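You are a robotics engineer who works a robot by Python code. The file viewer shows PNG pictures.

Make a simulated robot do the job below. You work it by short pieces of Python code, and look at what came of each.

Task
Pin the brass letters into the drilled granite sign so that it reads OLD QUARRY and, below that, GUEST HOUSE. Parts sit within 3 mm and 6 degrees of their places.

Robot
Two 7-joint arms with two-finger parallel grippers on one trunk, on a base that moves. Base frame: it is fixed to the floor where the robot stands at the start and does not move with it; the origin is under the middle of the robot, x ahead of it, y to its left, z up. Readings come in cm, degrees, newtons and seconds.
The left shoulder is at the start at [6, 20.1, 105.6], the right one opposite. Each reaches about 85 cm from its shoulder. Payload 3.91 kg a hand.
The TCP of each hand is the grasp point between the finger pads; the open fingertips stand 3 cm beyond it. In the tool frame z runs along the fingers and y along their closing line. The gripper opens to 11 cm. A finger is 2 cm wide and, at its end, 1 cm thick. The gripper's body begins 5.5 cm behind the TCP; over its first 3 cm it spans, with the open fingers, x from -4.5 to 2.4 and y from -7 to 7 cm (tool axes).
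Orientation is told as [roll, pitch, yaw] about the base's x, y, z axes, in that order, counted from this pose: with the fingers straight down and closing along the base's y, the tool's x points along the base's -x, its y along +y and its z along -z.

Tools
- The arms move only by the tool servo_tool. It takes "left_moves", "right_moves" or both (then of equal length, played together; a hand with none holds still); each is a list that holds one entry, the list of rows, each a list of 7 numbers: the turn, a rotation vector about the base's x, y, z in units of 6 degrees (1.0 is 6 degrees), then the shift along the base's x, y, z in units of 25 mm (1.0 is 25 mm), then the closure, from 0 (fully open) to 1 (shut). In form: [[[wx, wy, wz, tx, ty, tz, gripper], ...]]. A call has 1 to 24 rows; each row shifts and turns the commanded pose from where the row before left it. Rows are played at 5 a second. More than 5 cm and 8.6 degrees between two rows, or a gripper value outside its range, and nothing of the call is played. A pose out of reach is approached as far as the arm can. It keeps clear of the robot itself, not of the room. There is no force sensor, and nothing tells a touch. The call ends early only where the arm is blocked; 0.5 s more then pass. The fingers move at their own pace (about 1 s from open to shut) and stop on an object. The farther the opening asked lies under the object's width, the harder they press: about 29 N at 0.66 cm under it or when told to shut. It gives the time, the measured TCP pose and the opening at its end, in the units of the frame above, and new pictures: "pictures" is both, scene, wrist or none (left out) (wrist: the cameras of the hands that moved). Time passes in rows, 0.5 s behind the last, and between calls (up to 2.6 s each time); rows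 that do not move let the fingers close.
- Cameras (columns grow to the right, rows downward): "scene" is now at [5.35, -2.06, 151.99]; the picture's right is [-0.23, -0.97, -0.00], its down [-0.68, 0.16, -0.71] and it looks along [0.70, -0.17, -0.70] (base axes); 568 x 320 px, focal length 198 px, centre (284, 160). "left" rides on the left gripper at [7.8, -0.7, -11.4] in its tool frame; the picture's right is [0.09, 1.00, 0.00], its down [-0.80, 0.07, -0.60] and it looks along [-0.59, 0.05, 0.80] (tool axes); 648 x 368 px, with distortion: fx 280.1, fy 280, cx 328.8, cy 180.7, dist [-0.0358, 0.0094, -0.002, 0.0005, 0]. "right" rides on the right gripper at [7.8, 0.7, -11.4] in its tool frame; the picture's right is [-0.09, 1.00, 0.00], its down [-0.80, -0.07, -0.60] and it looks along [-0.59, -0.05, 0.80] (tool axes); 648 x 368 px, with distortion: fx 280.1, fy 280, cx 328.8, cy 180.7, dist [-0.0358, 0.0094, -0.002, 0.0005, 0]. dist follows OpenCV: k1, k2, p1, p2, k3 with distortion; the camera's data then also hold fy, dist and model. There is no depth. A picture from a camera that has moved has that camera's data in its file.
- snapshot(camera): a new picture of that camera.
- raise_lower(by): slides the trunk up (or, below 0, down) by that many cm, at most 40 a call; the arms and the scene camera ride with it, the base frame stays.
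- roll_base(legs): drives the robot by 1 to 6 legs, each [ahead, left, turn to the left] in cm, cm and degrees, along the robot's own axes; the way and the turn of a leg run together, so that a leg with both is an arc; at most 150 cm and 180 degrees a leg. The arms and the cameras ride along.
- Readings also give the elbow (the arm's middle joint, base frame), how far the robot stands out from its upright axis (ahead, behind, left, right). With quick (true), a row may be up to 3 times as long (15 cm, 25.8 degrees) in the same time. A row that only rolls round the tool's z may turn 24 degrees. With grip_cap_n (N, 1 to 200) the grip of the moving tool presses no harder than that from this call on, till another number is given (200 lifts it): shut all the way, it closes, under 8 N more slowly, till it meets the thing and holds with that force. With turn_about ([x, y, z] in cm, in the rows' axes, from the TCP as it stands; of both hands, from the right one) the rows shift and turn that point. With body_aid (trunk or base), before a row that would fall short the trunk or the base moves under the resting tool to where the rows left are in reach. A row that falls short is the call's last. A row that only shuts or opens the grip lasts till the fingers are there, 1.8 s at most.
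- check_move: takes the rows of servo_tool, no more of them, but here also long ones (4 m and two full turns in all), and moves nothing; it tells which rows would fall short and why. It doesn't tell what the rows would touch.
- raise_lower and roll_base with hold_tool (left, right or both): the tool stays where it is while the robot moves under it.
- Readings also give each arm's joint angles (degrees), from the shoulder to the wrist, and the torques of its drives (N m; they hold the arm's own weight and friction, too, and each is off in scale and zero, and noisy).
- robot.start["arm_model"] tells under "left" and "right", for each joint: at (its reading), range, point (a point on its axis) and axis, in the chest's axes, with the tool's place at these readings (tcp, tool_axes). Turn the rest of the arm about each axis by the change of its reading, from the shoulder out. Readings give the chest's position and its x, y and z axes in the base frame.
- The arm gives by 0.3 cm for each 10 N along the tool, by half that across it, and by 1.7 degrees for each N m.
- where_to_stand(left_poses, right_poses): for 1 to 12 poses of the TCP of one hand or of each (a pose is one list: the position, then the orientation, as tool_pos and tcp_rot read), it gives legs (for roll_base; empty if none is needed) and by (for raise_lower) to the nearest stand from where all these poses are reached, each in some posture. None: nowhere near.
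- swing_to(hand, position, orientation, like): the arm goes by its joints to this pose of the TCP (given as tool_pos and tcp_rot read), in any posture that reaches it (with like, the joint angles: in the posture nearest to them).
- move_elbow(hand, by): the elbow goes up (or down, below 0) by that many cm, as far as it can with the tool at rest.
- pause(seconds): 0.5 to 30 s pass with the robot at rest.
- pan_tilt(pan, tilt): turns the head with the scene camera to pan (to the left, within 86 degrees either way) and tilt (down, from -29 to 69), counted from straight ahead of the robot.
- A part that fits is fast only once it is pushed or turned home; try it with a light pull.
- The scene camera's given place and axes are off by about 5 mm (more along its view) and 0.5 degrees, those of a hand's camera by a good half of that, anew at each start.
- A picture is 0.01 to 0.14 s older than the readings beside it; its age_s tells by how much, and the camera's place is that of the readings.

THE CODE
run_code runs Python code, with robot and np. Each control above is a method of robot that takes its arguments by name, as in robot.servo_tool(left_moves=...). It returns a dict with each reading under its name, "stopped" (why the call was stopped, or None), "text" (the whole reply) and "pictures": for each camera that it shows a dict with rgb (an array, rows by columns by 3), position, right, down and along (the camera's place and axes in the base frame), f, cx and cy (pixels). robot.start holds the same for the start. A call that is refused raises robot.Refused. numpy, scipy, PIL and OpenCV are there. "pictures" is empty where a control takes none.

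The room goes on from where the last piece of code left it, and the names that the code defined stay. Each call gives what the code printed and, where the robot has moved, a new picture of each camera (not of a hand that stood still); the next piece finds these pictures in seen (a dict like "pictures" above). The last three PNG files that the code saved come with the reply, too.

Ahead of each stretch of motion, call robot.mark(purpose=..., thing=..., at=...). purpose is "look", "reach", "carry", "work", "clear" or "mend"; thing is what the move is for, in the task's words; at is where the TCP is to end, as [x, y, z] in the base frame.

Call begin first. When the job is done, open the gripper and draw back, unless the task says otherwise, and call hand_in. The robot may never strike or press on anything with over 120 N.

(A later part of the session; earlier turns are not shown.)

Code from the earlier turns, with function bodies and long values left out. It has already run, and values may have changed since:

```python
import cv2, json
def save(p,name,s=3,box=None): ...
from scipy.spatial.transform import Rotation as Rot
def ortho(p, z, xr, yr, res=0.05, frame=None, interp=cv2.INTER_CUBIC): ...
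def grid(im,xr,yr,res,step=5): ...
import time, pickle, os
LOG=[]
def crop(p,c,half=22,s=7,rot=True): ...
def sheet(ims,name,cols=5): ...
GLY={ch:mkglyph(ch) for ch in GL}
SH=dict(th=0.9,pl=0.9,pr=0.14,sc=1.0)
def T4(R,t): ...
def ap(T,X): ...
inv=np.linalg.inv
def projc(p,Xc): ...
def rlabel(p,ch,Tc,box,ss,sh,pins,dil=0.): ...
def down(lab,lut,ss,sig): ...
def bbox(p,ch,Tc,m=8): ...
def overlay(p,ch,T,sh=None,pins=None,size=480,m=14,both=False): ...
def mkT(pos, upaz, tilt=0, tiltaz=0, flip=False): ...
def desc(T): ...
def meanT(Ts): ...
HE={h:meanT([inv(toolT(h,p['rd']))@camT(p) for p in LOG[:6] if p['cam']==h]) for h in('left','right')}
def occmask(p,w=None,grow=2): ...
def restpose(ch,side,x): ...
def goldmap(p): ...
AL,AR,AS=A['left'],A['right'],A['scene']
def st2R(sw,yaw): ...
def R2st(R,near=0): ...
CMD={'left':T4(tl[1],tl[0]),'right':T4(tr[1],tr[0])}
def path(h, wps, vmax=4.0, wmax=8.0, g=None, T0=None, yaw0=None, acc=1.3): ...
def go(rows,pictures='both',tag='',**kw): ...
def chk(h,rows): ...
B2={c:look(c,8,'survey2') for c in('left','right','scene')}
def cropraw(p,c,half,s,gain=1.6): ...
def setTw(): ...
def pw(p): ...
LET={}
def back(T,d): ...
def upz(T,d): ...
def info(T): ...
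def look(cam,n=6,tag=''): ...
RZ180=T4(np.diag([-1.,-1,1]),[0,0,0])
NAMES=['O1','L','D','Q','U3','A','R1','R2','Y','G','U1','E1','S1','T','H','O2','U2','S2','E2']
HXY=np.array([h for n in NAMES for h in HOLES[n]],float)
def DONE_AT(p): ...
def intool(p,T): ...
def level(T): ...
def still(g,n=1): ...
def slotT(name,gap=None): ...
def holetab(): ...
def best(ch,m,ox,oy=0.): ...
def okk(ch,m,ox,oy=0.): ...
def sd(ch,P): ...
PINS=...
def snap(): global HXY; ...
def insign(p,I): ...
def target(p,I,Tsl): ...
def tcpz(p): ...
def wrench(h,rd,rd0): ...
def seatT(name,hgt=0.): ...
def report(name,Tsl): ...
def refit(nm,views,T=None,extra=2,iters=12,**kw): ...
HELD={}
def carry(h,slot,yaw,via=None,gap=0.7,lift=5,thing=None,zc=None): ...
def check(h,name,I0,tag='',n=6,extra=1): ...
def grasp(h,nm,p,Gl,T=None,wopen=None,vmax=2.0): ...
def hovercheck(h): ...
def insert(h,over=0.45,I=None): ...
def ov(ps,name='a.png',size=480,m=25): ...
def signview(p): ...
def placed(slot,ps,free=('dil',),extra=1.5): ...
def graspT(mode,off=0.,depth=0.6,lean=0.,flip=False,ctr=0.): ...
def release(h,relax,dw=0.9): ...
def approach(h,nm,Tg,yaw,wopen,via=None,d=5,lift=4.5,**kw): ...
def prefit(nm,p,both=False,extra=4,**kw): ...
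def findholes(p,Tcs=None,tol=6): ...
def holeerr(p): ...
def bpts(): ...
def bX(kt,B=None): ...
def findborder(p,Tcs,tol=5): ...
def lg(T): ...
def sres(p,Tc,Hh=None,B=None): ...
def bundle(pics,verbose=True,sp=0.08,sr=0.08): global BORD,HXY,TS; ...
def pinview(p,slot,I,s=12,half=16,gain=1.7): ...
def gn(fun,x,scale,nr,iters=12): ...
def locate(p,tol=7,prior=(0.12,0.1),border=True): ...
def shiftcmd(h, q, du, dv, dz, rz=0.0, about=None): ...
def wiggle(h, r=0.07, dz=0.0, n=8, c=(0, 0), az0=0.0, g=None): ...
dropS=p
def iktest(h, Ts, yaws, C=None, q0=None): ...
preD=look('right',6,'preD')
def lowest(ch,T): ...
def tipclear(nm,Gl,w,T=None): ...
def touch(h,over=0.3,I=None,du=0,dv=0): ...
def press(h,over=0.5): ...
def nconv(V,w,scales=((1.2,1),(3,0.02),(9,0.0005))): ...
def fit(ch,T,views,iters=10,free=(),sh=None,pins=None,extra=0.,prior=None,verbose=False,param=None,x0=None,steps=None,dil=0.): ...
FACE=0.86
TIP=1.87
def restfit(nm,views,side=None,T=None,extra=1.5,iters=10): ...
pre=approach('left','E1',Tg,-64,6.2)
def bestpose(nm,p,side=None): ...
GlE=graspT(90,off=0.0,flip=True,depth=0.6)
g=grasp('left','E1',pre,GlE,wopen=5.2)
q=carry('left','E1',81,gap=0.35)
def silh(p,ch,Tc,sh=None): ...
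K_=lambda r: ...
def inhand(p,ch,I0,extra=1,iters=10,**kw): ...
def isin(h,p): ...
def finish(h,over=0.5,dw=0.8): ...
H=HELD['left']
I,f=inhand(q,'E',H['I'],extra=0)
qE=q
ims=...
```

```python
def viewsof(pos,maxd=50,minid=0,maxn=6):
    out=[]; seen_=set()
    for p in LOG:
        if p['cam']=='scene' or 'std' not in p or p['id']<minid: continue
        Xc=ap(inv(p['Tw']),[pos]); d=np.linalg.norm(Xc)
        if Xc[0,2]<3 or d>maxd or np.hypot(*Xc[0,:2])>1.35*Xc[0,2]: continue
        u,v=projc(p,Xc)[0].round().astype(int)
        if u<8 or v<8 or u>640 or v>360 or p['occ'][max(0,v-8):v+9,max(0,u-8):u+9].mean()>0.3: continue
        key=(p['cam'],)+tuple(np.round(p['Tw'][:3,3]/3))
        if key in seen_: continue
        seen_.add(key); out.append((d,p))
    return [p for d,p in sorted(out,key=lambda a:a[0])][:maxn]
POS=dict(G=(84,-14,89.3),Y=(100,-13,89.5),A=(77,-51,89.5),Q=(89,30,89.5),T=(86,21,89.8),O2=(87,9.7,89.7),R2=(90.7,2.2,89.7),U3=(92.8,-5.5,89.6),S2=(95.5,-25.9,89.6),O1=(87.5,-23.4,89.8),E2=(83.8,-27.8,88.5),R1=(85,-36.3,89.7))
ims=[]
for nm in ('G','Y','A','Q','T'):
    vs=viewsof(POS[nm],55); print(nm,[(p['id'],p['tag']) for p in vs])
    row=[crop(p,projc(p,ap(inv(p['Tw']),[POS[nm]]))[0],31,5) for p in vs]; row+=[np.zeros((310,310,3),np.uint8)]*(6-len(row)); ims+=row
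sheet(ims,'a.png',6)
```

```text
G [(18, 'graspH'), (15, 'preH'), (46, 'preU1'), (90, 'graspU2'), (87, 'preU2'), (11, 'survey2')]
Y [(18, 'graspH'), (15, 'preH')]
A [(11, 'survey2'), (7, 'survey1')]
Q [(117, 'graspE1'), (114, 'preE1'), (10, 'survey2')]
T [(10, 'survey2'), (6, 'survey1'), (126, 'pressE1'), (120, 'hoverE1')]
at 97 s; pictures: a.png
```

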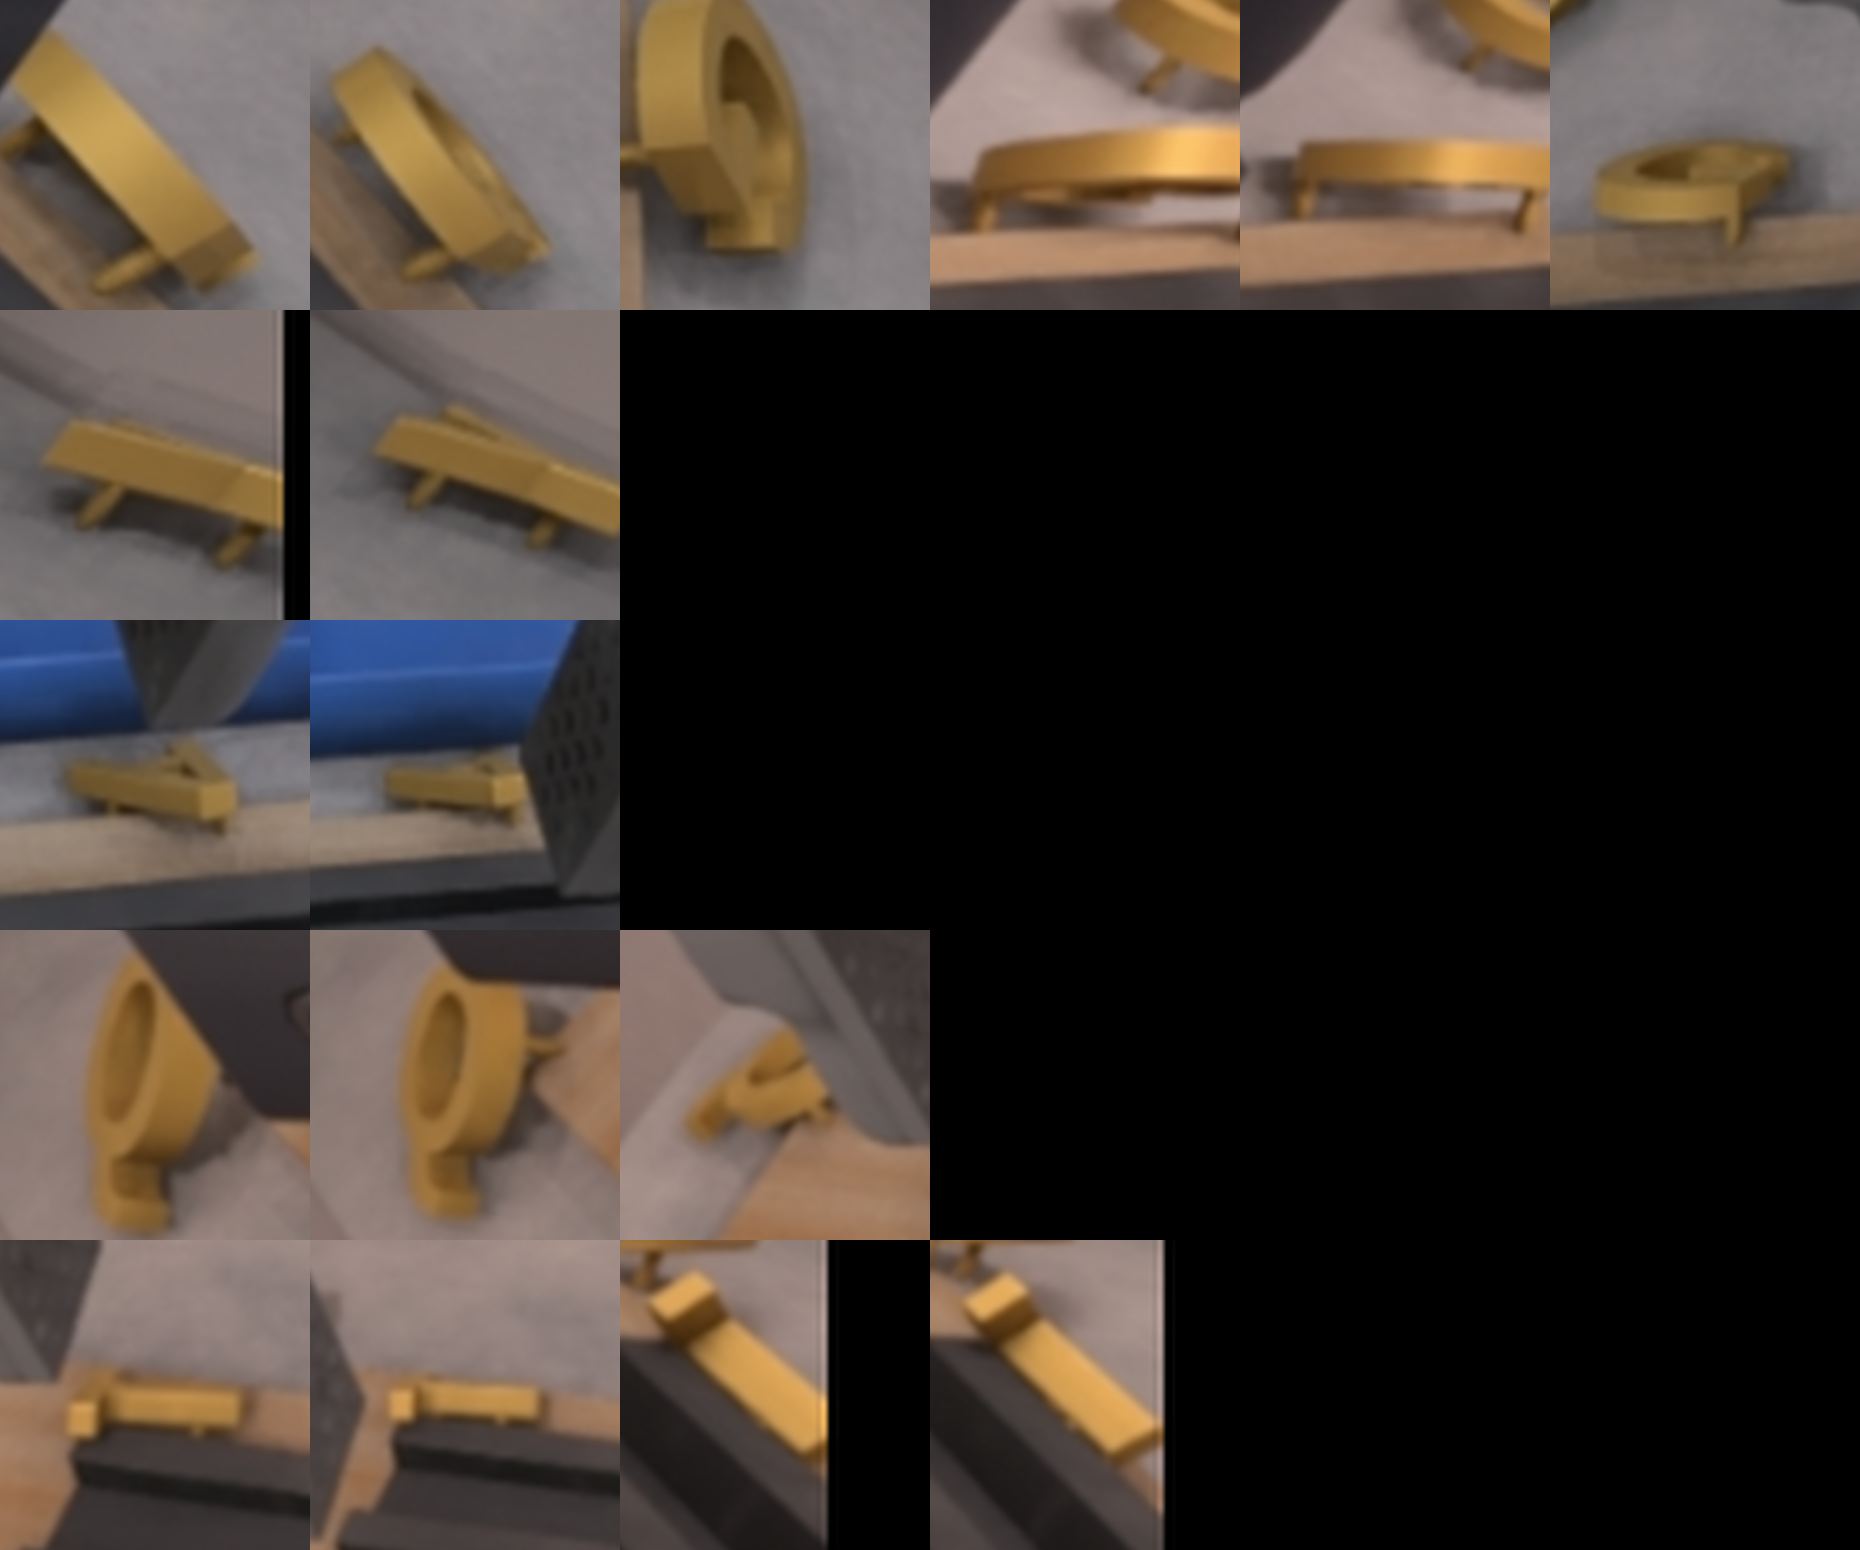

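```python
def multi(nm,ids,inits,extra=2.5):
    vs=[LOG[i] for i in ids]; fs=[]
    for T in inits:
        f=fit(nm[0],T,vs,12,extra=extra,prior=(T,[1,1,1,.3,.3,.5])); fs.append(f)
    fs.sort(key=lambda f:np.mean(f['cost']))
    for f in fs[:3]: print(nm,desc(f['T']),f['cost'])
    LET[nm]=fs[0]['T']; return [overlay(p,nm[0],LET[nm],size=370,m=6) for p in vs]+[np.zeros((10,10,3),np.uint8)]*(4-len(vs))
t0=time.time(); ims=[]
ims+=multi('G',[46,15,11,87],[mkT([84,-14,89.8],az,35,-20) for az in(-70,-50,-30)])
ims+=multi('Y',[15,18],[mkT([99.5,-13.3,89.8],az,20,ta) for az,ta in((-95,20),(-80,35),(-65,50),(-110,5))])
print(time.time()-t0)
ims+=multi('A',[11,7],[mkT([77,-51.5,89.8],az,25,ta) for az,ta in((-130,0),(-115,10),(-145,-15))])
ims+=multi('Q',[114,10,117],[mkT([89,30,89.8],az,25,ta) for az,ta in((-30,30),(0,40),(-50,10))])
ims+=multi('T',[10,6,120],[mkT([86,21,90],88,33,-5)])
sheet(ims,'a.png',4); print(time.time()-t0)
```

```text
G pos [ 83.11 -14.01  90.16] upaz -14.0 tilt 38.4 toward -20 [3.46 3.66 4.53 5.49]
G pos [ 83.26 -13.93  90.03] upaz -28.9 tilt 38.4 toward -19 [5.42 4.86 4.93 6.85]
G pos [ 83.32 -13.92  89.99] upaz -59.6 tilt 38.9 toward -20 [6.15 5.79 6.1  5.71]
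Y pos [100.76 -13.5   89.72] upaz -98.0 tilt 15.7 toward 40 [6.58 5.88]
Y pos [100.03 -13.67  90.04] upaz -89.2 tilt 15.5 toward 35 [7.38 5.5 ]
Y pos [ 99.73 -13.72  90.15] upaz -87.1 tilt 15.2 toward 35 [7.56 5.6 ]
8.299293518066406
A pos [ 76.66 -51.17  90.19] upaz -177.9 tilt 36.6 toward -4 [4.34 6.09]
A pos [ 77.01 -51.67  89.61] upaz -156.9 tilt 33.6 toward -12 [6.13 6.7 ]
A pos [ 76.63 -50.47  90.37] upaz -117.6 tilt 35.9 toward -20 [7.6  7.33]
Q pos [90.07 29.87 89.68] upaz -7.8 tilt 25.7 toward 71 [6.7  7.32 5.43]
Q pos [89.4  30.11 89.77] upaz -29.8 tilt 24.5 toward 48 [7.59 7.08 6.53]
Q pos [89.93 30.17 89.4 ] upaz -36.7 tilt 22.8 toward 40 [7.68 6.78 7.64]
T pos [85.73 20.97 90.43] upaz 89.9 tilt 31.2 toward -8 [7.2  6.97 4.42]
16.58959197998047
at 97 s; pictures: a.png
```

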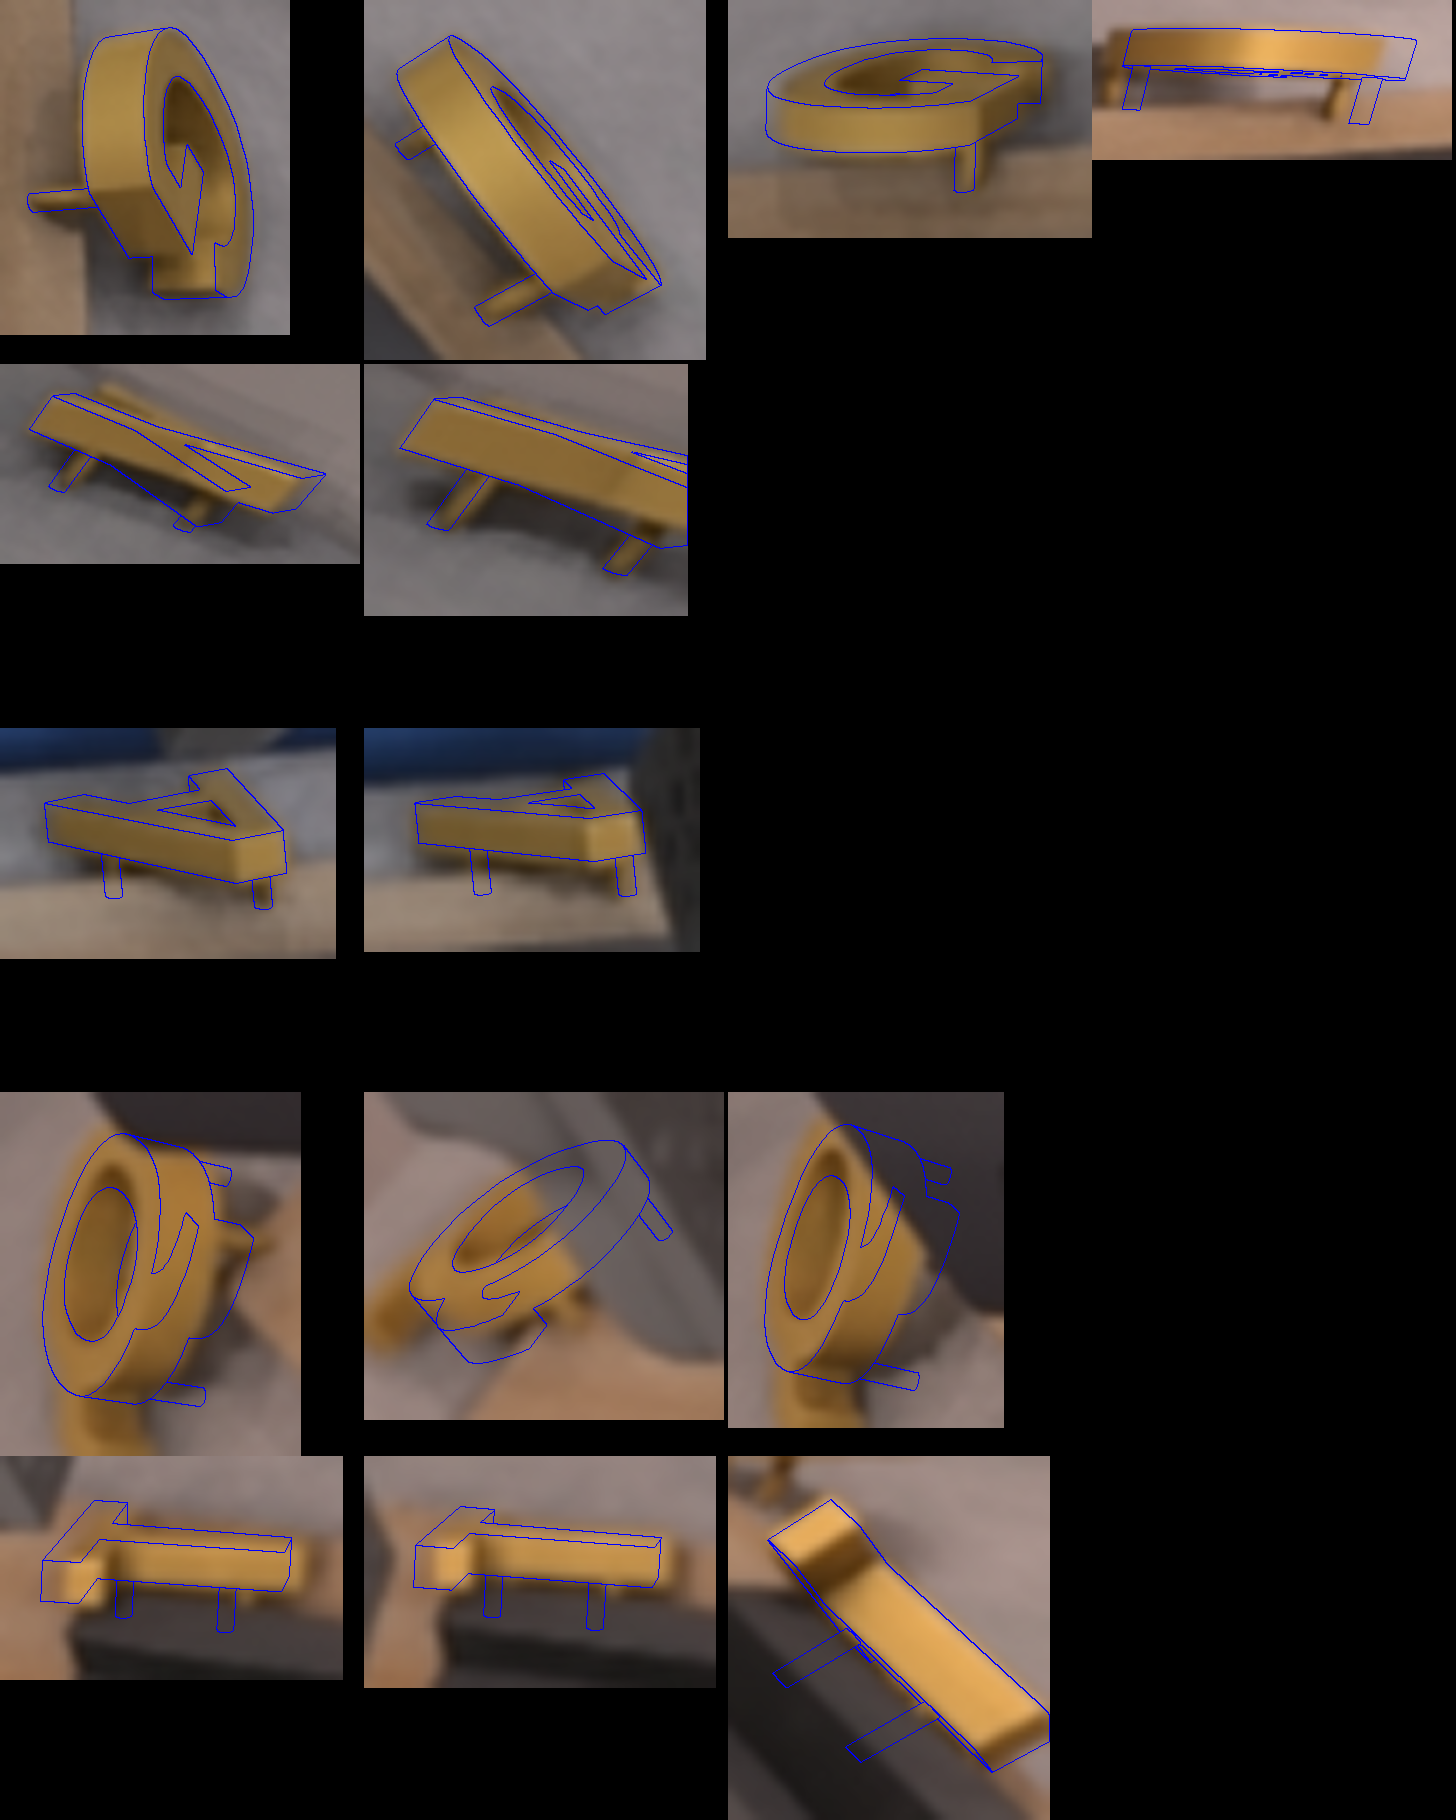

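```python
def scan(nm,ids,pos,sides=(1,-1),step=30,extra=2):
    vs=[LOG[i] for i in ids]; fs=[]
    for sd_ in sides:
        for yaw in np.radians(np.arange(0,360,step)):
            T=restpose(nm[0],sd_,[pos[0],pos[1],0,yaw]); T[2,3]=pos[2]
            f=fit(nm[0],T,vs[:1],5,extra=0,prior=(T,[.3,.3,.3,.1,.1,.2])) if False else None
            sc=0
            for q_ in vs:
                Tc=inv(q_['Tw'])@T; box=bbox(q_,nm[0],Tc,3); m=8
                al=down(rlabel(q_,nm[0],Tc,box,2,SH,PINS[nm[0]]),np.r_[0,np.ones(250)][:,None].astype(np.float32),2,0.8)[...,0]
                G_=np.pad((2*goldmap(q_)-1)*(~q_['occ']),m)[box[1]:box[3]+2*m,box[0]:box[2]+2*m].astype(np.float32)
                sc+=cv2.matchTemplate(G_,al,cv2.TM_CCORR).max()
            fs.append((sc,T))
    fs.sort(key=lambda a:-a[0]); return [T for s,T in fs]
ims=[]
ims+=multi('Y',[15,18],scan('Y',[15,18],(100.5,-13.5,89.9),step=15)[:6])
ims+=multi('Q',[114,117,10],[mkT([90,29.8,89.9],az,26,ta) for az,ta in((-90,70),(-70,70),(-110,70),(-50,70))])
for nm in ('O2','R2','U3','S2','O1','E2','R1'):
    vs=viewsof(POS[nm],60,maxn=3); ids=[p['id'] for p in vs]; print(ids)
    T=LET[nm].copy(); T[:3,3]=POS[nm]
    ini=[T] if nm[0] not in 'OS' else [T,T@RZ180] if nm=='S2' else [T@T4(Rot.from_euler('z',a,degrees=True).as_matrix(),[0,0,0]) for a in(0,45,90,135)]
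    ims+=multi(nm,ids[:2],ini)[:2]
sheet([cv2.resize(i,None,fx=.8,fy=.8) for i in ims],'a.png',6)
```

```text
Y pos [102.6  -13.55  89.11] upaz 89.5 tilt 17.9 toward 30 [2.78 2.72]
Y pos [102.59 -13.55  89.12] upaz 89.5 tilt 17.8 toward 30 [2.79 2.72]
Y pos [102.59 -13.55  89.12] upaz 89.6 tilt 17.8 toward 30 [2.79 2.73]
Q pos [89.99 29.71 89.85] upaz -90.7 tilt 27.1 toward 79 [3.08 2.67 3.92]
Q pos [89.98 29.71 89.85] upaz -90.7 tilt 27.1 toward 79 [3.1  2.66 3.91]
Q pos [89.98 29.71 89.85] upaz -90.7 tilt 27.0 toward 79 [3.1  2.67 3.91]
[10, 6, 49]
O2 pos [87.06  9.49 90.1 ] upaz 97.4 tilt 17.1 toward 37 [2.74 3.71]
O2 pos [87.06  9.49 90.09] upaz 97.6 tilt 17.1 toward 37 [4.07 3.72]
O2 pos [87.05  9.5  90.1 ] upaz 88.8 tilt 17.3 toward 38 [4.14 3.78]
[10, 46, 6]
R2 pos [91.42  1.97 89.69] upaz 3.7 tilt 19.0 toward 37 [2.54 2.3 ]
[10, 6, 11]
U3 pos [93.95 -6.06 89.22] upaz 27.7 tilt 24.8 toward 171 [3.64 4.02]
[11]
S2 pos [ 95.57 -26.39  89.54] upaz -140.0 tilt 0.3 toward -170 [2.89]
S2 pos [ 95.89 -26.24  89.17] upaz 42.4 tilt 1.1 toward -116 [4.49]
[15, 7, 10]
O1 pos [ 87.74 -23.73  89.92] upaz 169.2 tilt 1.0 toward -32 [2.18 5.68]
O1 pos [ 87.73 -23.74  89.94] upaz 163.9 tilt 0.9 toward -43 [2.09 6.08]
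O1 pos [ 87.46 -23.77  90.15] upaz -87.5 tilt 1.8 toward 145 [3.89 7.29]
[11, 7, 10]
E2 pos [ 84.12 -28.24  87.79] upaz -112.4 tilt 178.3 toward -64 [4.39 5.36]
[61, 58, 11]
R1 pos [ 85.8  -36.96  89.13] upaz 16.2 tilt 19.1 toward 55 [2.32 2.79]
at 97 s; pictures: a.png
```

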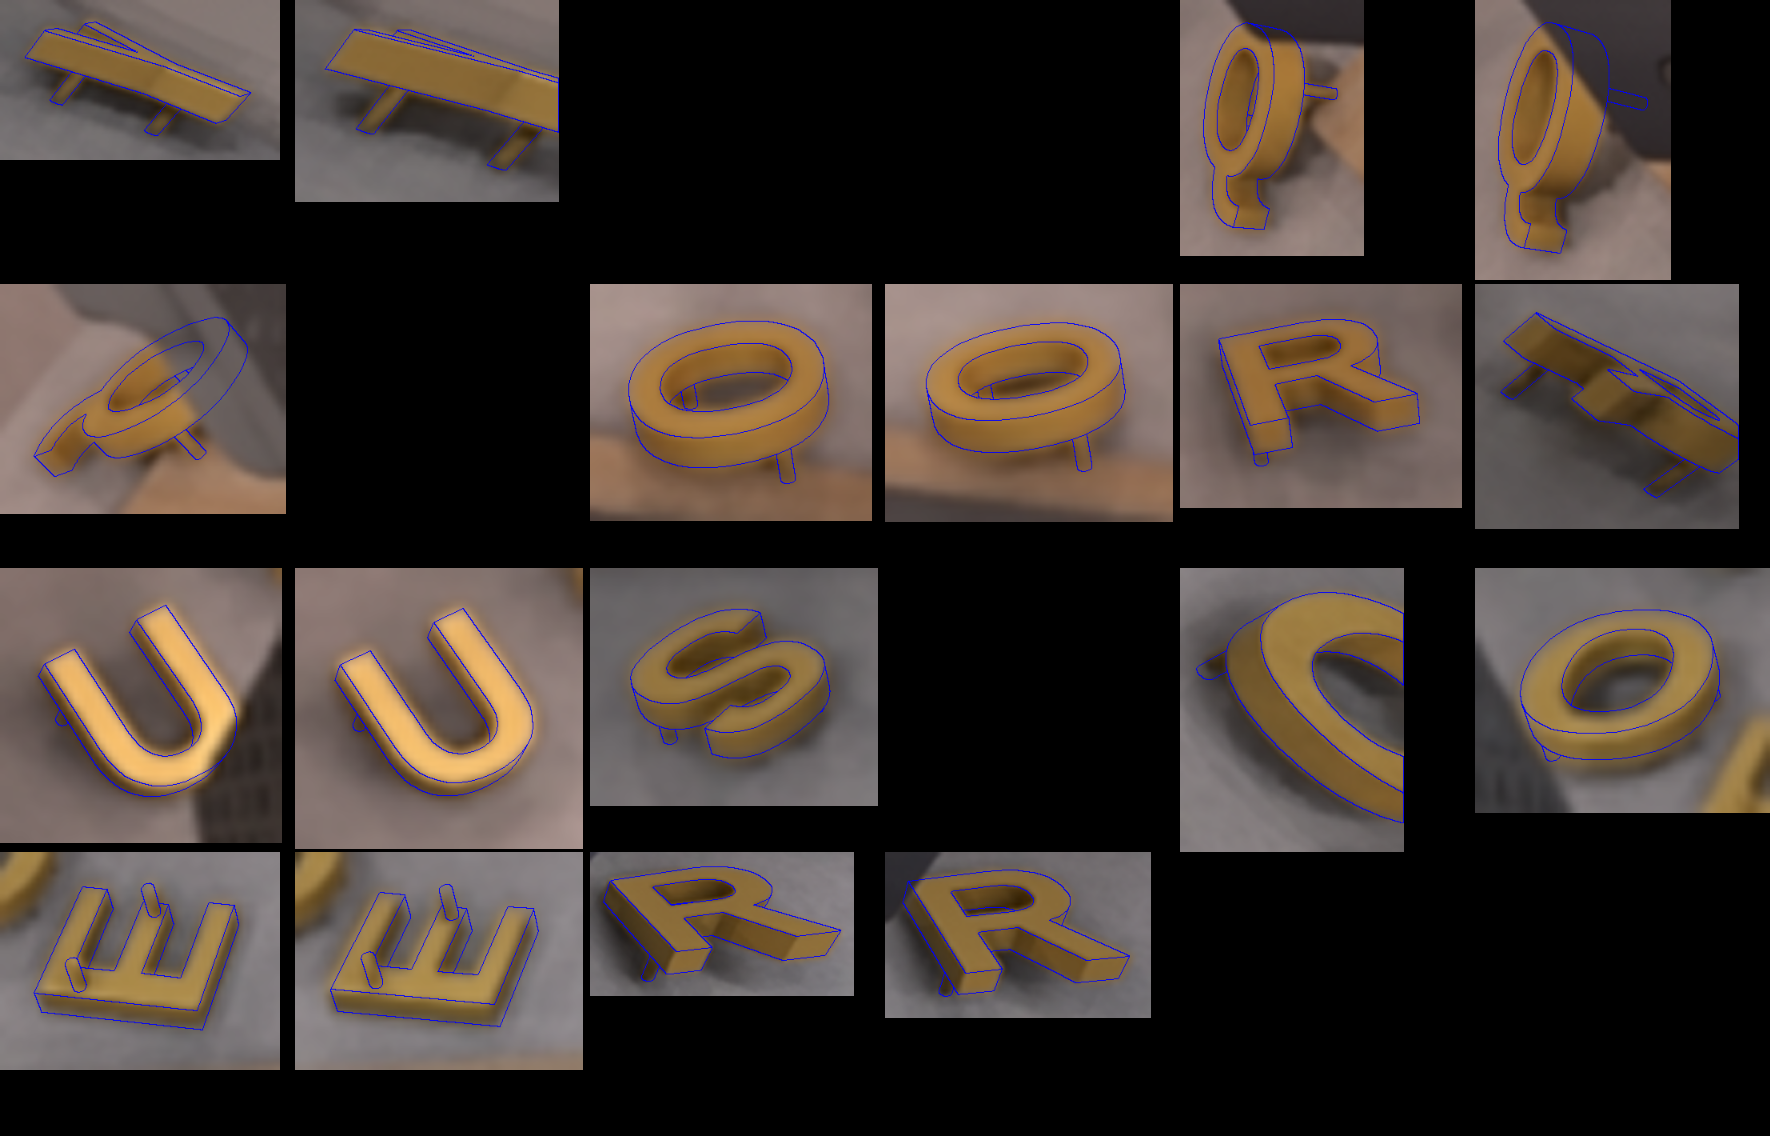

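```python
Tpark=T4(st2R([0,0],20),[34,22,113])
rows=path('left',[(upz(CMD['left'],7),),(Tpark,20)]); print(chk('left',rows))
robot.mark(purpose='clear',thing='brass letter E',at=[34,22,113])
r=go({'left':rows},pictures='none'); print(r['stands out'],r['left_elbow'])
preD=look('right',6,'preD'); bestpose('D',preD)
GlD=graspT(90,off=0.45,flip=True,depth=0.6); print(tipclear('D',GlD,5.2))
robot.mark(purpose='reach',thing='brass letter D',at=[float(x) for x in np.round((LET['D']@GlD)[:3,3],1)])
g=grasp('right','D',preD,GlD,wopen=5.2)
q=carry('right','D',81,gap=0.3); ov([g,q])
```

```text
every row is in reach
left cmd [ 34.  22. 113.] read-cmd [-0.02  0.08 -0.07] [-0.1 -0.1 -0. ] w 5.22 q [-54.6, -16.8, -26.4, 115.3, -24.7, 90.2, 51.9] t 100.7
[32.6, 28.7, 46.4, 53.0] [7.4, 38.58, 133.21]
D pos [ 37.38 -45.14  90.61] upaz 149.7 tilt 18.8 toward -176 [1.91]
D rest side 1 off 1.2 pos [ 37.37 -45.12  90.66] upaz 149.6 tilt 20.0 toward -175 floor 88.85 [2.]
-0.0
grasp [ 36.4  -45.75  92.88] swing [  1.7 -19.3] yaw -118.6
right cmd [ 36.4  -45.75  92.88] read-cmd [-0.13 -0.01  0.23] [-0.2  0.2  0.2] w 4.42 q [26.6, 4.4, -27.8, 121.8, 14.8, 29.2, 49.8] t 103.4
in hand off plan [ 0.    0.01 -0.05] [ 0.5  0.1 -0.9] [1.47]
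hover [55.32 -0.34 96.33] swing [-0.   0.5] yaw 81.9
30 every row is in reach
right cmd [55.32 -0.34 96.33] read-cmd [-0.06  0.02  0.2 ] [ 0.  -0.  -0.2] w 4.42 q [-11.9, 47.7, 25.5, 84.7, -38.4, 68.2, -30.0] t 111.0
holes 5 0.275 | moved in hand [ 0.02 -0.01  0.03] [-0.7 -0.4  0.3] [1.67]
I [ 0.47 -0.    2.68] [-0.2 -0.3 -0.6]
D tips-holes [[0.03, -0.23, 0.53], [0.02, -0.22, 0.53]] rot [-0.6 -0.4  0.2] above seat 1.537
sign pos [ 49.01 -10.98  91.43] upaz -9.1 tilt 0.1 toward -16
at 111 s; pictures: scene, right, left, a.png
```

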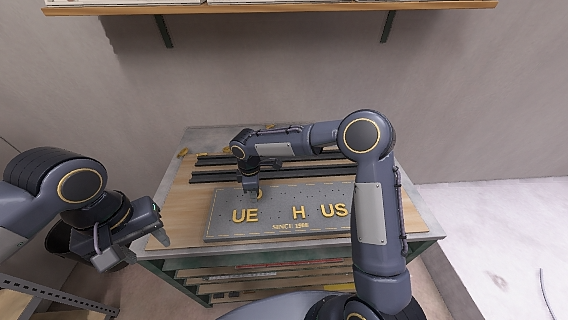

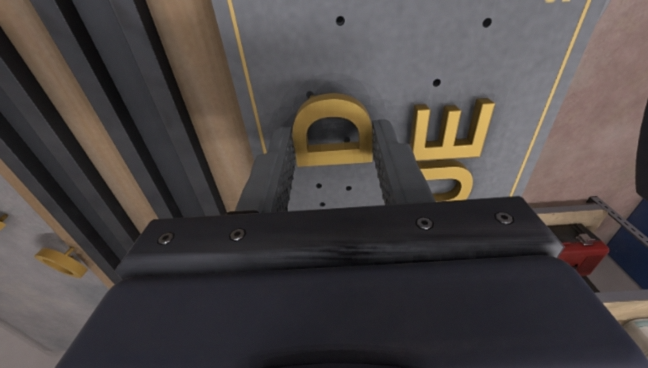

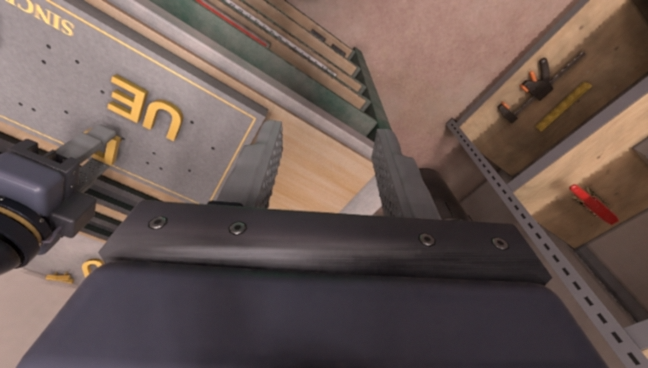

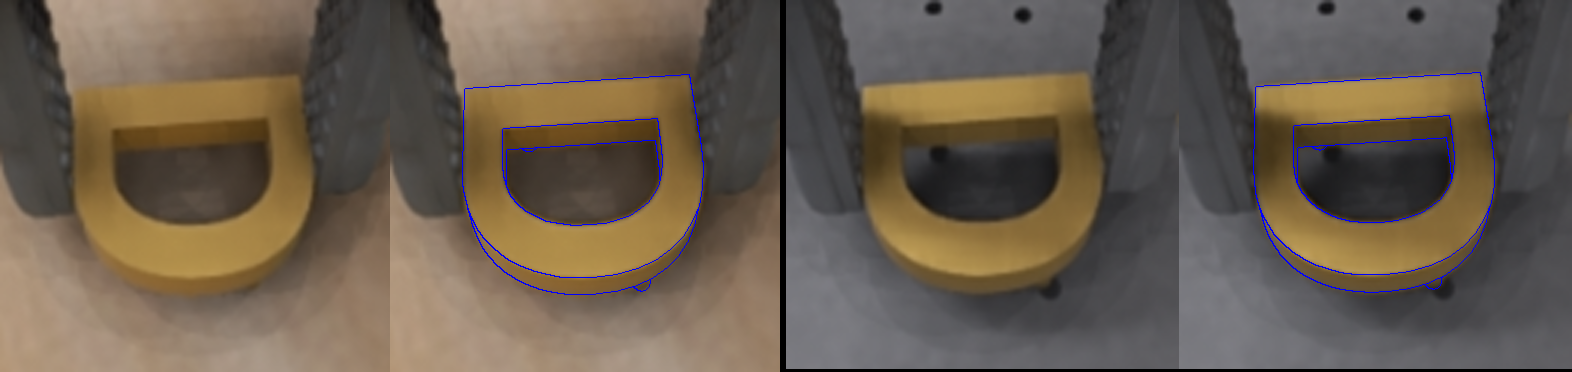

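```python
H=HELD['right']; H['I']=meanT([H['I'],H['I'],H['Is'][0]])
ok=finish('right')
if ok:
    LET['L']=restfit('L',[AR,B2['right']])['T']
    GlL=graspT(90,off=1.15,flip=False,depth=0.6); Tg=LET['L']@GlL
    if abs(R2st(Tg[:3,:3])[1])>90: GlL=graspT(90,off=1.15,flip=True,depth=0.6); Tg=LET['L']@GlL
    print(info(Tg),tipclear('L',GlL,5.2))
    pre=approach('right','L',Tg,-11,6.2,lift=6); prefit('L',pre); bestpose('L',pre); ov([pre])
```

```text
right cmd [55.5  -0.38 95.49] read-cmd [-0.1   0.14  0.51] [ 0.3 -0.1  0.1] w 4.42 q [-11.5, 48.0, 25.2, 85.3, -38.9, 66.6, -30.0] t 112.5
holes 5 0.304 | moved in hand [-0.003 -0.003 -0.01 ] [-0.  -0.  -0.1] cost [1.68]
D tips-holes [[0.05, 0.04, -0.12], [0.04, 0.05, -0.14]] rot [0.1 0.2 0.2] above seat 0.880
D tips-holes [[0.04, 0.04, -0.13], [0.04, 0.05, -0.15]] rot [0.1 0.2 0.1] above seat 0.869
force [-2.1 -2.3  3.9] tcp [-11.433   4.725   4.433]
NOT IN
at 113 s; pictures: scene, right, b.png
```

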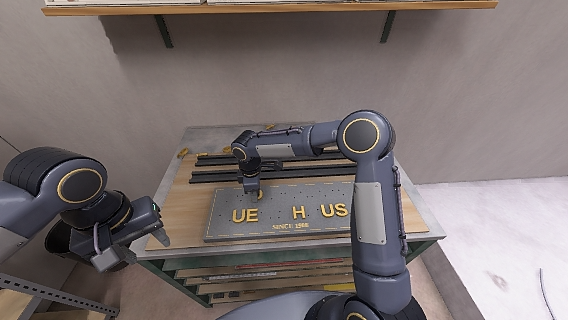

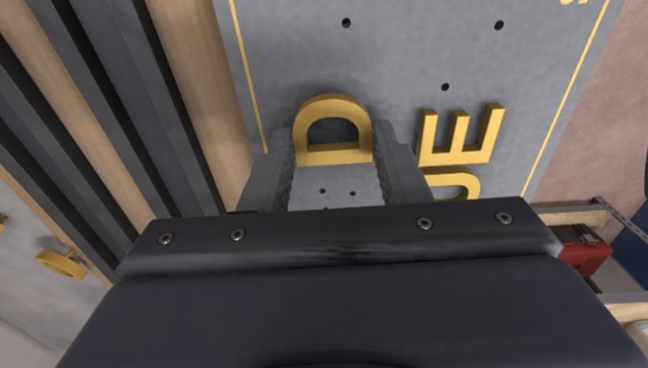

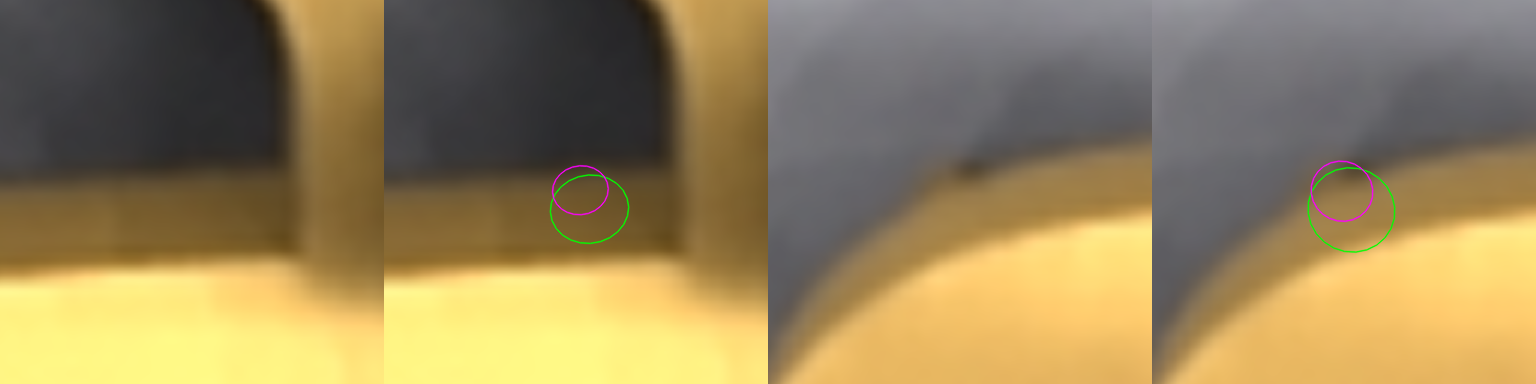

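```python
def nudge(h,gain=1.3,dz=-0.08,wig=0.):
    H=HELD[h]; p=H['pp']; slot=H['slot']; k=NAMES.index(slot)
    e=(ap(insign(p,meanT([H['I'],p['I']])),np.c_[PINS[slot[0]],[-TIP]*2])[:,:2]-HXY[2*k:2*k+2]).mean(0)
    Tb=shiftcmd(h,p,-gain*e[0],-gain*e[1],0); rows=path(h,[(Tb,)],vmax=0.2)
    rows+=wiggle(h,wig,dz,7) if wig else path(h,[(upz(Tb,dz),)],vmax=0.2,T0=Tb)
    r=go({h:rows},tag='nudge'+slot); p=check(h,slot,H['I'],'nudge'+slot); print('force',wrench(h,p['rd'],H['p']['rd'])[0],'tcp',tcpz(p)); H['pp']=p
    return isin(h,p)
def home(h,over=0.5,dw=0.8):
    H=HELD[h]; p=press(h,over)
    if insign(p,p['I'])[2,3]-FACE>0.13: print('NOT HOME'); return False
    release(h,over+0.02,dw); return True
def finish(h,over=0.5,dw=0.8,stop=False):
    H=HELD[h]; p=touch(h,0.32)
    if not isin(h,p) and not nudge(h): print('NOT IN'); sheet(pinview(H['pp'],H['slot'],H['pp']['I']),'b.png',4); return False
    return True if stop else home(h,over,dw)
ok=nudge('right') and home('right')
if ok:
    LET['L']=restfit('L',[AR,B2['right']])['T']
    GlL=graspT(90,off=1.15,flip=False,depth=0.6); Tg=LET['L']@GlL
    if abs(R2st(Tg[:3,:3])[1])>90: GlL=graspT(90,off=1.15,flip=True,depth=0.6); Tg=LET['L']@GlL
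    print(info(Tg),tipclear('L',GlL,5.2))
    pre=approach('right','L',Tg,-11,6.2,lift=6); prefit('L',pre); bestpose('L',pre); ov([pre])
```

```text
right cmd [55.46 -0.31 95.41] read-cmd [-0.04  0.06  0.22] [ 0.3 -0.1  0.1] w 4.42 q [-11.5, 48.2, 25.1, 85.5, -39.0, 66.3, -29.8] t 113.5
holes 5 0.259 | moved in hand [-0.005 -0.002 -0.016] [-0.3  0.   0.2] cost [1.74]
D tips-holes [[0.02, -0.0, -0.37], [0.02, 0.01, -0.38]] rot [0.  0.2 0.2] above seat 0.637
D tips-holes [[0.02, -0.02, -0.38], [0.01, 0.0, -0.4]] rot [-0.3  0.3  0.3] above seat 0.621
force [-0.1 -0.8  0.8] tcp [-11.463   4.685   4.19 ]
right cmd [55.46 -0.31 94.3 ] read-cmd [-0.03 -0.1   0.62] [ 0.1 -0.1 -0. ] w 4.42 q [-11.6, 48.9, 24.7, 85.6, -39.5, 65.6, -29.5] t 114.9
holes 4 0.336 | moved in hand [-0.005 -0.001 -0.005] [ 0.1 -0.2  0. ] cost [1.71]
D tips-holes [[0.02, 0.01, -1.01], [0.01, 0.02, -1.01]] rot [0.2 0.  0.1] above seat 0.003
D tips-holes [[0.02, 0.02, -1.02], [0.02, 0.03, -1.0]] rot [ 0.3 -0.1  0.1] above seat -0.002
force [ 1.1 -0.1  8.7] tcp [-11.481   4.69    3.554]
right cmd [55.46 -0.31 94.82] read-cmd [0.   0.05 0.22] [ 0.3  0.  -0. ] w 5.24 q [-11.5, 48.7, 24.7, 85.6, -39.3, 65.8, -29.7] t 116.6
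L rest side -1 off 1.8 pos [ 65.85 -58.09  90.54] upaz -101.0 tilt 18.4 toward 159 floor 89.09 [6.97 4.24]
[ 66.15 -57.98  93.42] swing [ -6.5 -17.2] yaw -10.5 0.71
19 every row is in reach
right cmd [ 64.67 -57.42  98.17] read-cmd [-0.01 -0.07  0.16] [0.4 0.1 0. ] w 6.19 q [35.3, 42.2, 7.1, 50.7, -19.9, 59.5, -17.9] t 121.4
L pos [ 66.17 -58.02  90.16] upaz -102.0 tilt 19.8 toward 156 [2.78]
L pos [ 66.12 -58.01  90.24] upaz -101.6 tilt 18.5 toward 156 [2.7]
L rest side -1 off 0.9 pos [ 66.07 -58.    90.31] upaz -101.2 tilt 18.4 toward 159 floor 88.86 [2.71]
at 121 s; pictures: scene, right, a.png
```

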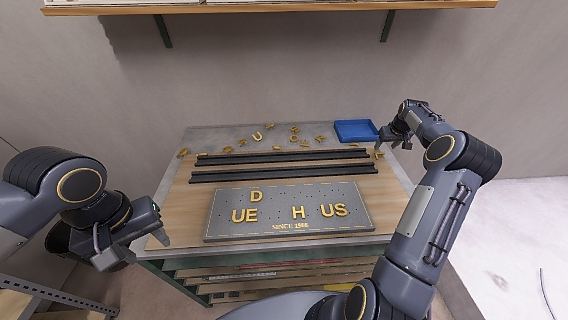

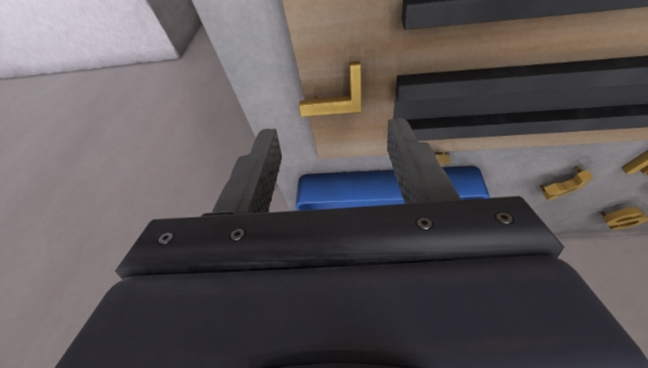

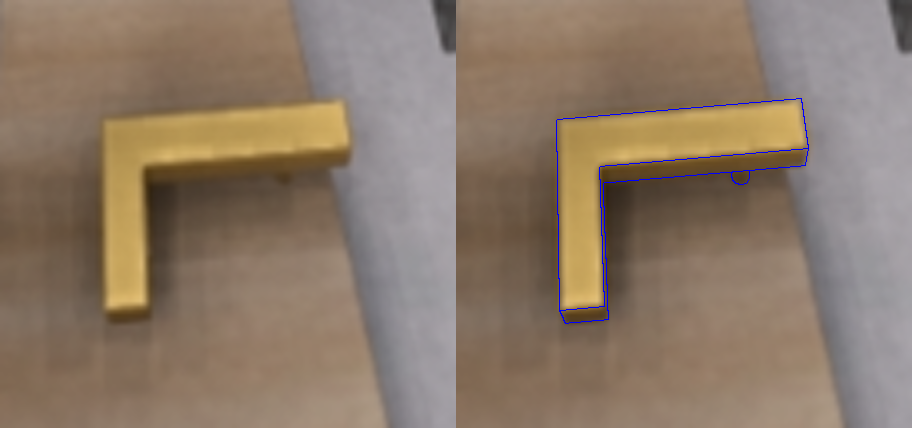

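```python
preL=pre
g=grasp('right','L',pre,GlL,wopen=5.3)
q=carry('right','L',81,gap=0.2,lift=6); ov([g,q])
```

```text
grasp [ 66.33 -58.15  93.11] swing [ -7.3 -17.3] yaw -10.8
right cmd [ 66.33 -58.15  93.11] read-cmd [-0.04  0.04  0.14] [ 0.1  0.  -0.1] w 4.37 q [35.5, 48.4, 5.9, 48.3, -20.5, 54.9, -17.3] t 123.8
in hand off plan [-0.16 -0.01 -0.31] [ 0.1  1.5 -0.4] [1.82]
hover [56.1   4.58 96.46] swing [-1.5  0.4] yaw 81.4
21 every row is in reach
right cmd [56.1   4.58 96.46] read-cmd [-0.03  0.17  0.28] [ 0.1  0.  -0.1] w 4.37 q [-18.1, 53.9, 25.4, 75.7, -39.2, 72.8, -26.7] t 129.0
holes 2 0.188 | moved in hand [0.12 0.03 0.28] [-0.4 -1.4  0.2] [1.51]
I [ 1.12 -0.02  2.7 ] [-0.3  0.2 -0.1]
L tips-holes [[0.12, -0.04, 0.73], [0.12, -0.04, 0.72]] rot [-0.4 -1.3  0.2] above seat 1.763
sign pos [ 49.03 -10.91  91.34] upaz -9.1 tilt 0.0 toward 85
at 129 s; pictures: scene, right, a.png
```

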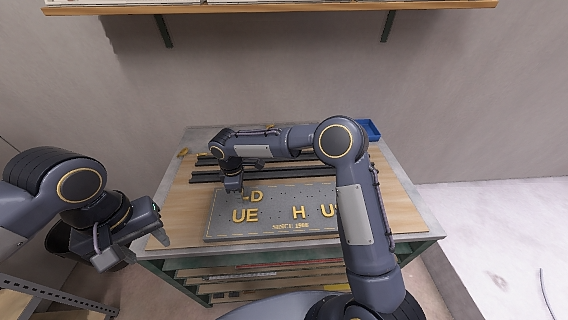

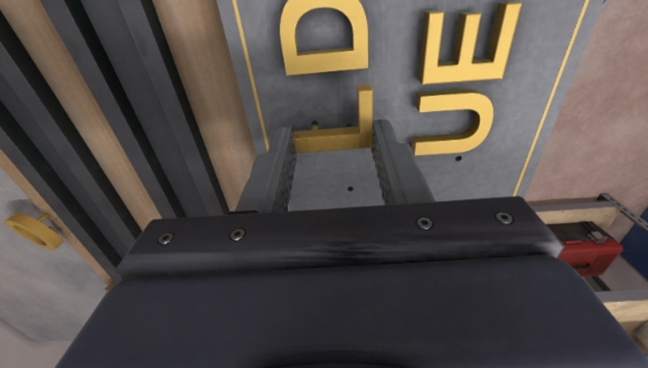

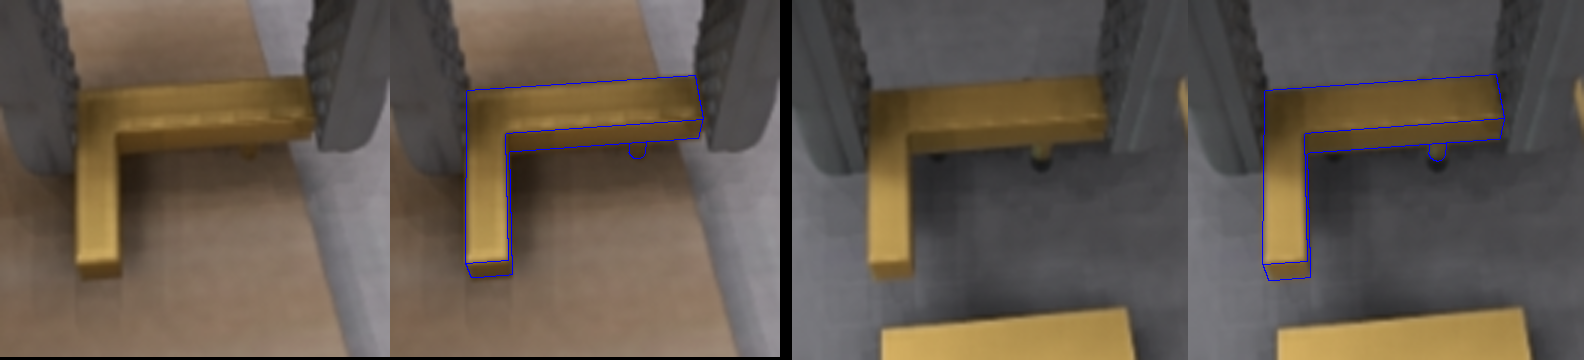

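```python
def inhand(p,ch,I0,extra=1,iters=10,**kw):
    own=silh(p,ch,inv(HE[p['cam']])@I0); body=occmask(p,w=60)
    occ=body|(p['occ']&~(cv2.dilate(own,K_(9))>0))
    if 'Tcs' in p and DONE_AT(p):
        m=np.zeros(p['occ'].shape,np.uint8)
        for n in DONE_AT(p): m|=silh(p,n[0],p['Tcs']@seatT(n),dict(SH,pl=0.01))
        occ=occ|((cv2.dilate(m,K_(3))>0)&~(cv2.erode(own,K_(3))>0))
    f=fit(ch,p['Tw']@inv(HE[p['cam']])@I0,[dict(p,occ=occ)],iters,extra=extra,free=('dil',),**kw)
    return intool(p,f['T']),f
H=HELD['right']; Is=[]
for p_ in (g,q):
    I,f=inhand(p_,'L',inv(GlL),extra=1.5,iters=12); Is.append(I); p_['fit']=f; print(np.round(I[:3,3],3),np.round(np.degrees(lg(GlL@I)[3:]),2),f['cost'],np.round(f['sd'],3))
H['I']=meanT(Is); print(holeerr(q),len(q['bs']),np.round(np.sqrt(np.diag(q['hcov'])),4)); report('L',insign(q,H['I']))
sheet(pinview(q,'L',H['I']),'b.png',4); ov([g,q])
for n in ('D','U1','E1'): placed(n,[q])
```

```text
[ 1.084 -0.011  2.753] [-0.34  0.13 -0.07] [1.96] [0.02  0.003 0.042 0.006 0.006 0.002 0.003]
[ 1.102 -0.014  2.733] [-0.7  -0.01 -0.  ] [1.61] [0.016 0.003 0.036 0.004 0.005 0.002 0.002]
{'O1.0': [-0.02, -0.01], 'G.1': [0.06, 0.03]} 24 [0.0258 0.0248 0.0189 0.0012 0.0013 0.0006]
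L tips-holes [[0.1, -0.06, 0.69], [0.09, -0.05, 0.67]] rot [-0.6 -1.4  0.3] above seat 1.717
placed D [0.021 0.032 0.009] [0.2 0.3 0.3] [2.44] 0.85
placed U1 [ 0.005  0.022 -0.032] [-0.1  0.3  0. ] [2.89] 0.85
placed E1 [ 0.015  0.017 -0.042] [-0.2 -0.4  0.2] [2.51] 0.85
at 129 s; pictures: b.png, a.png
```

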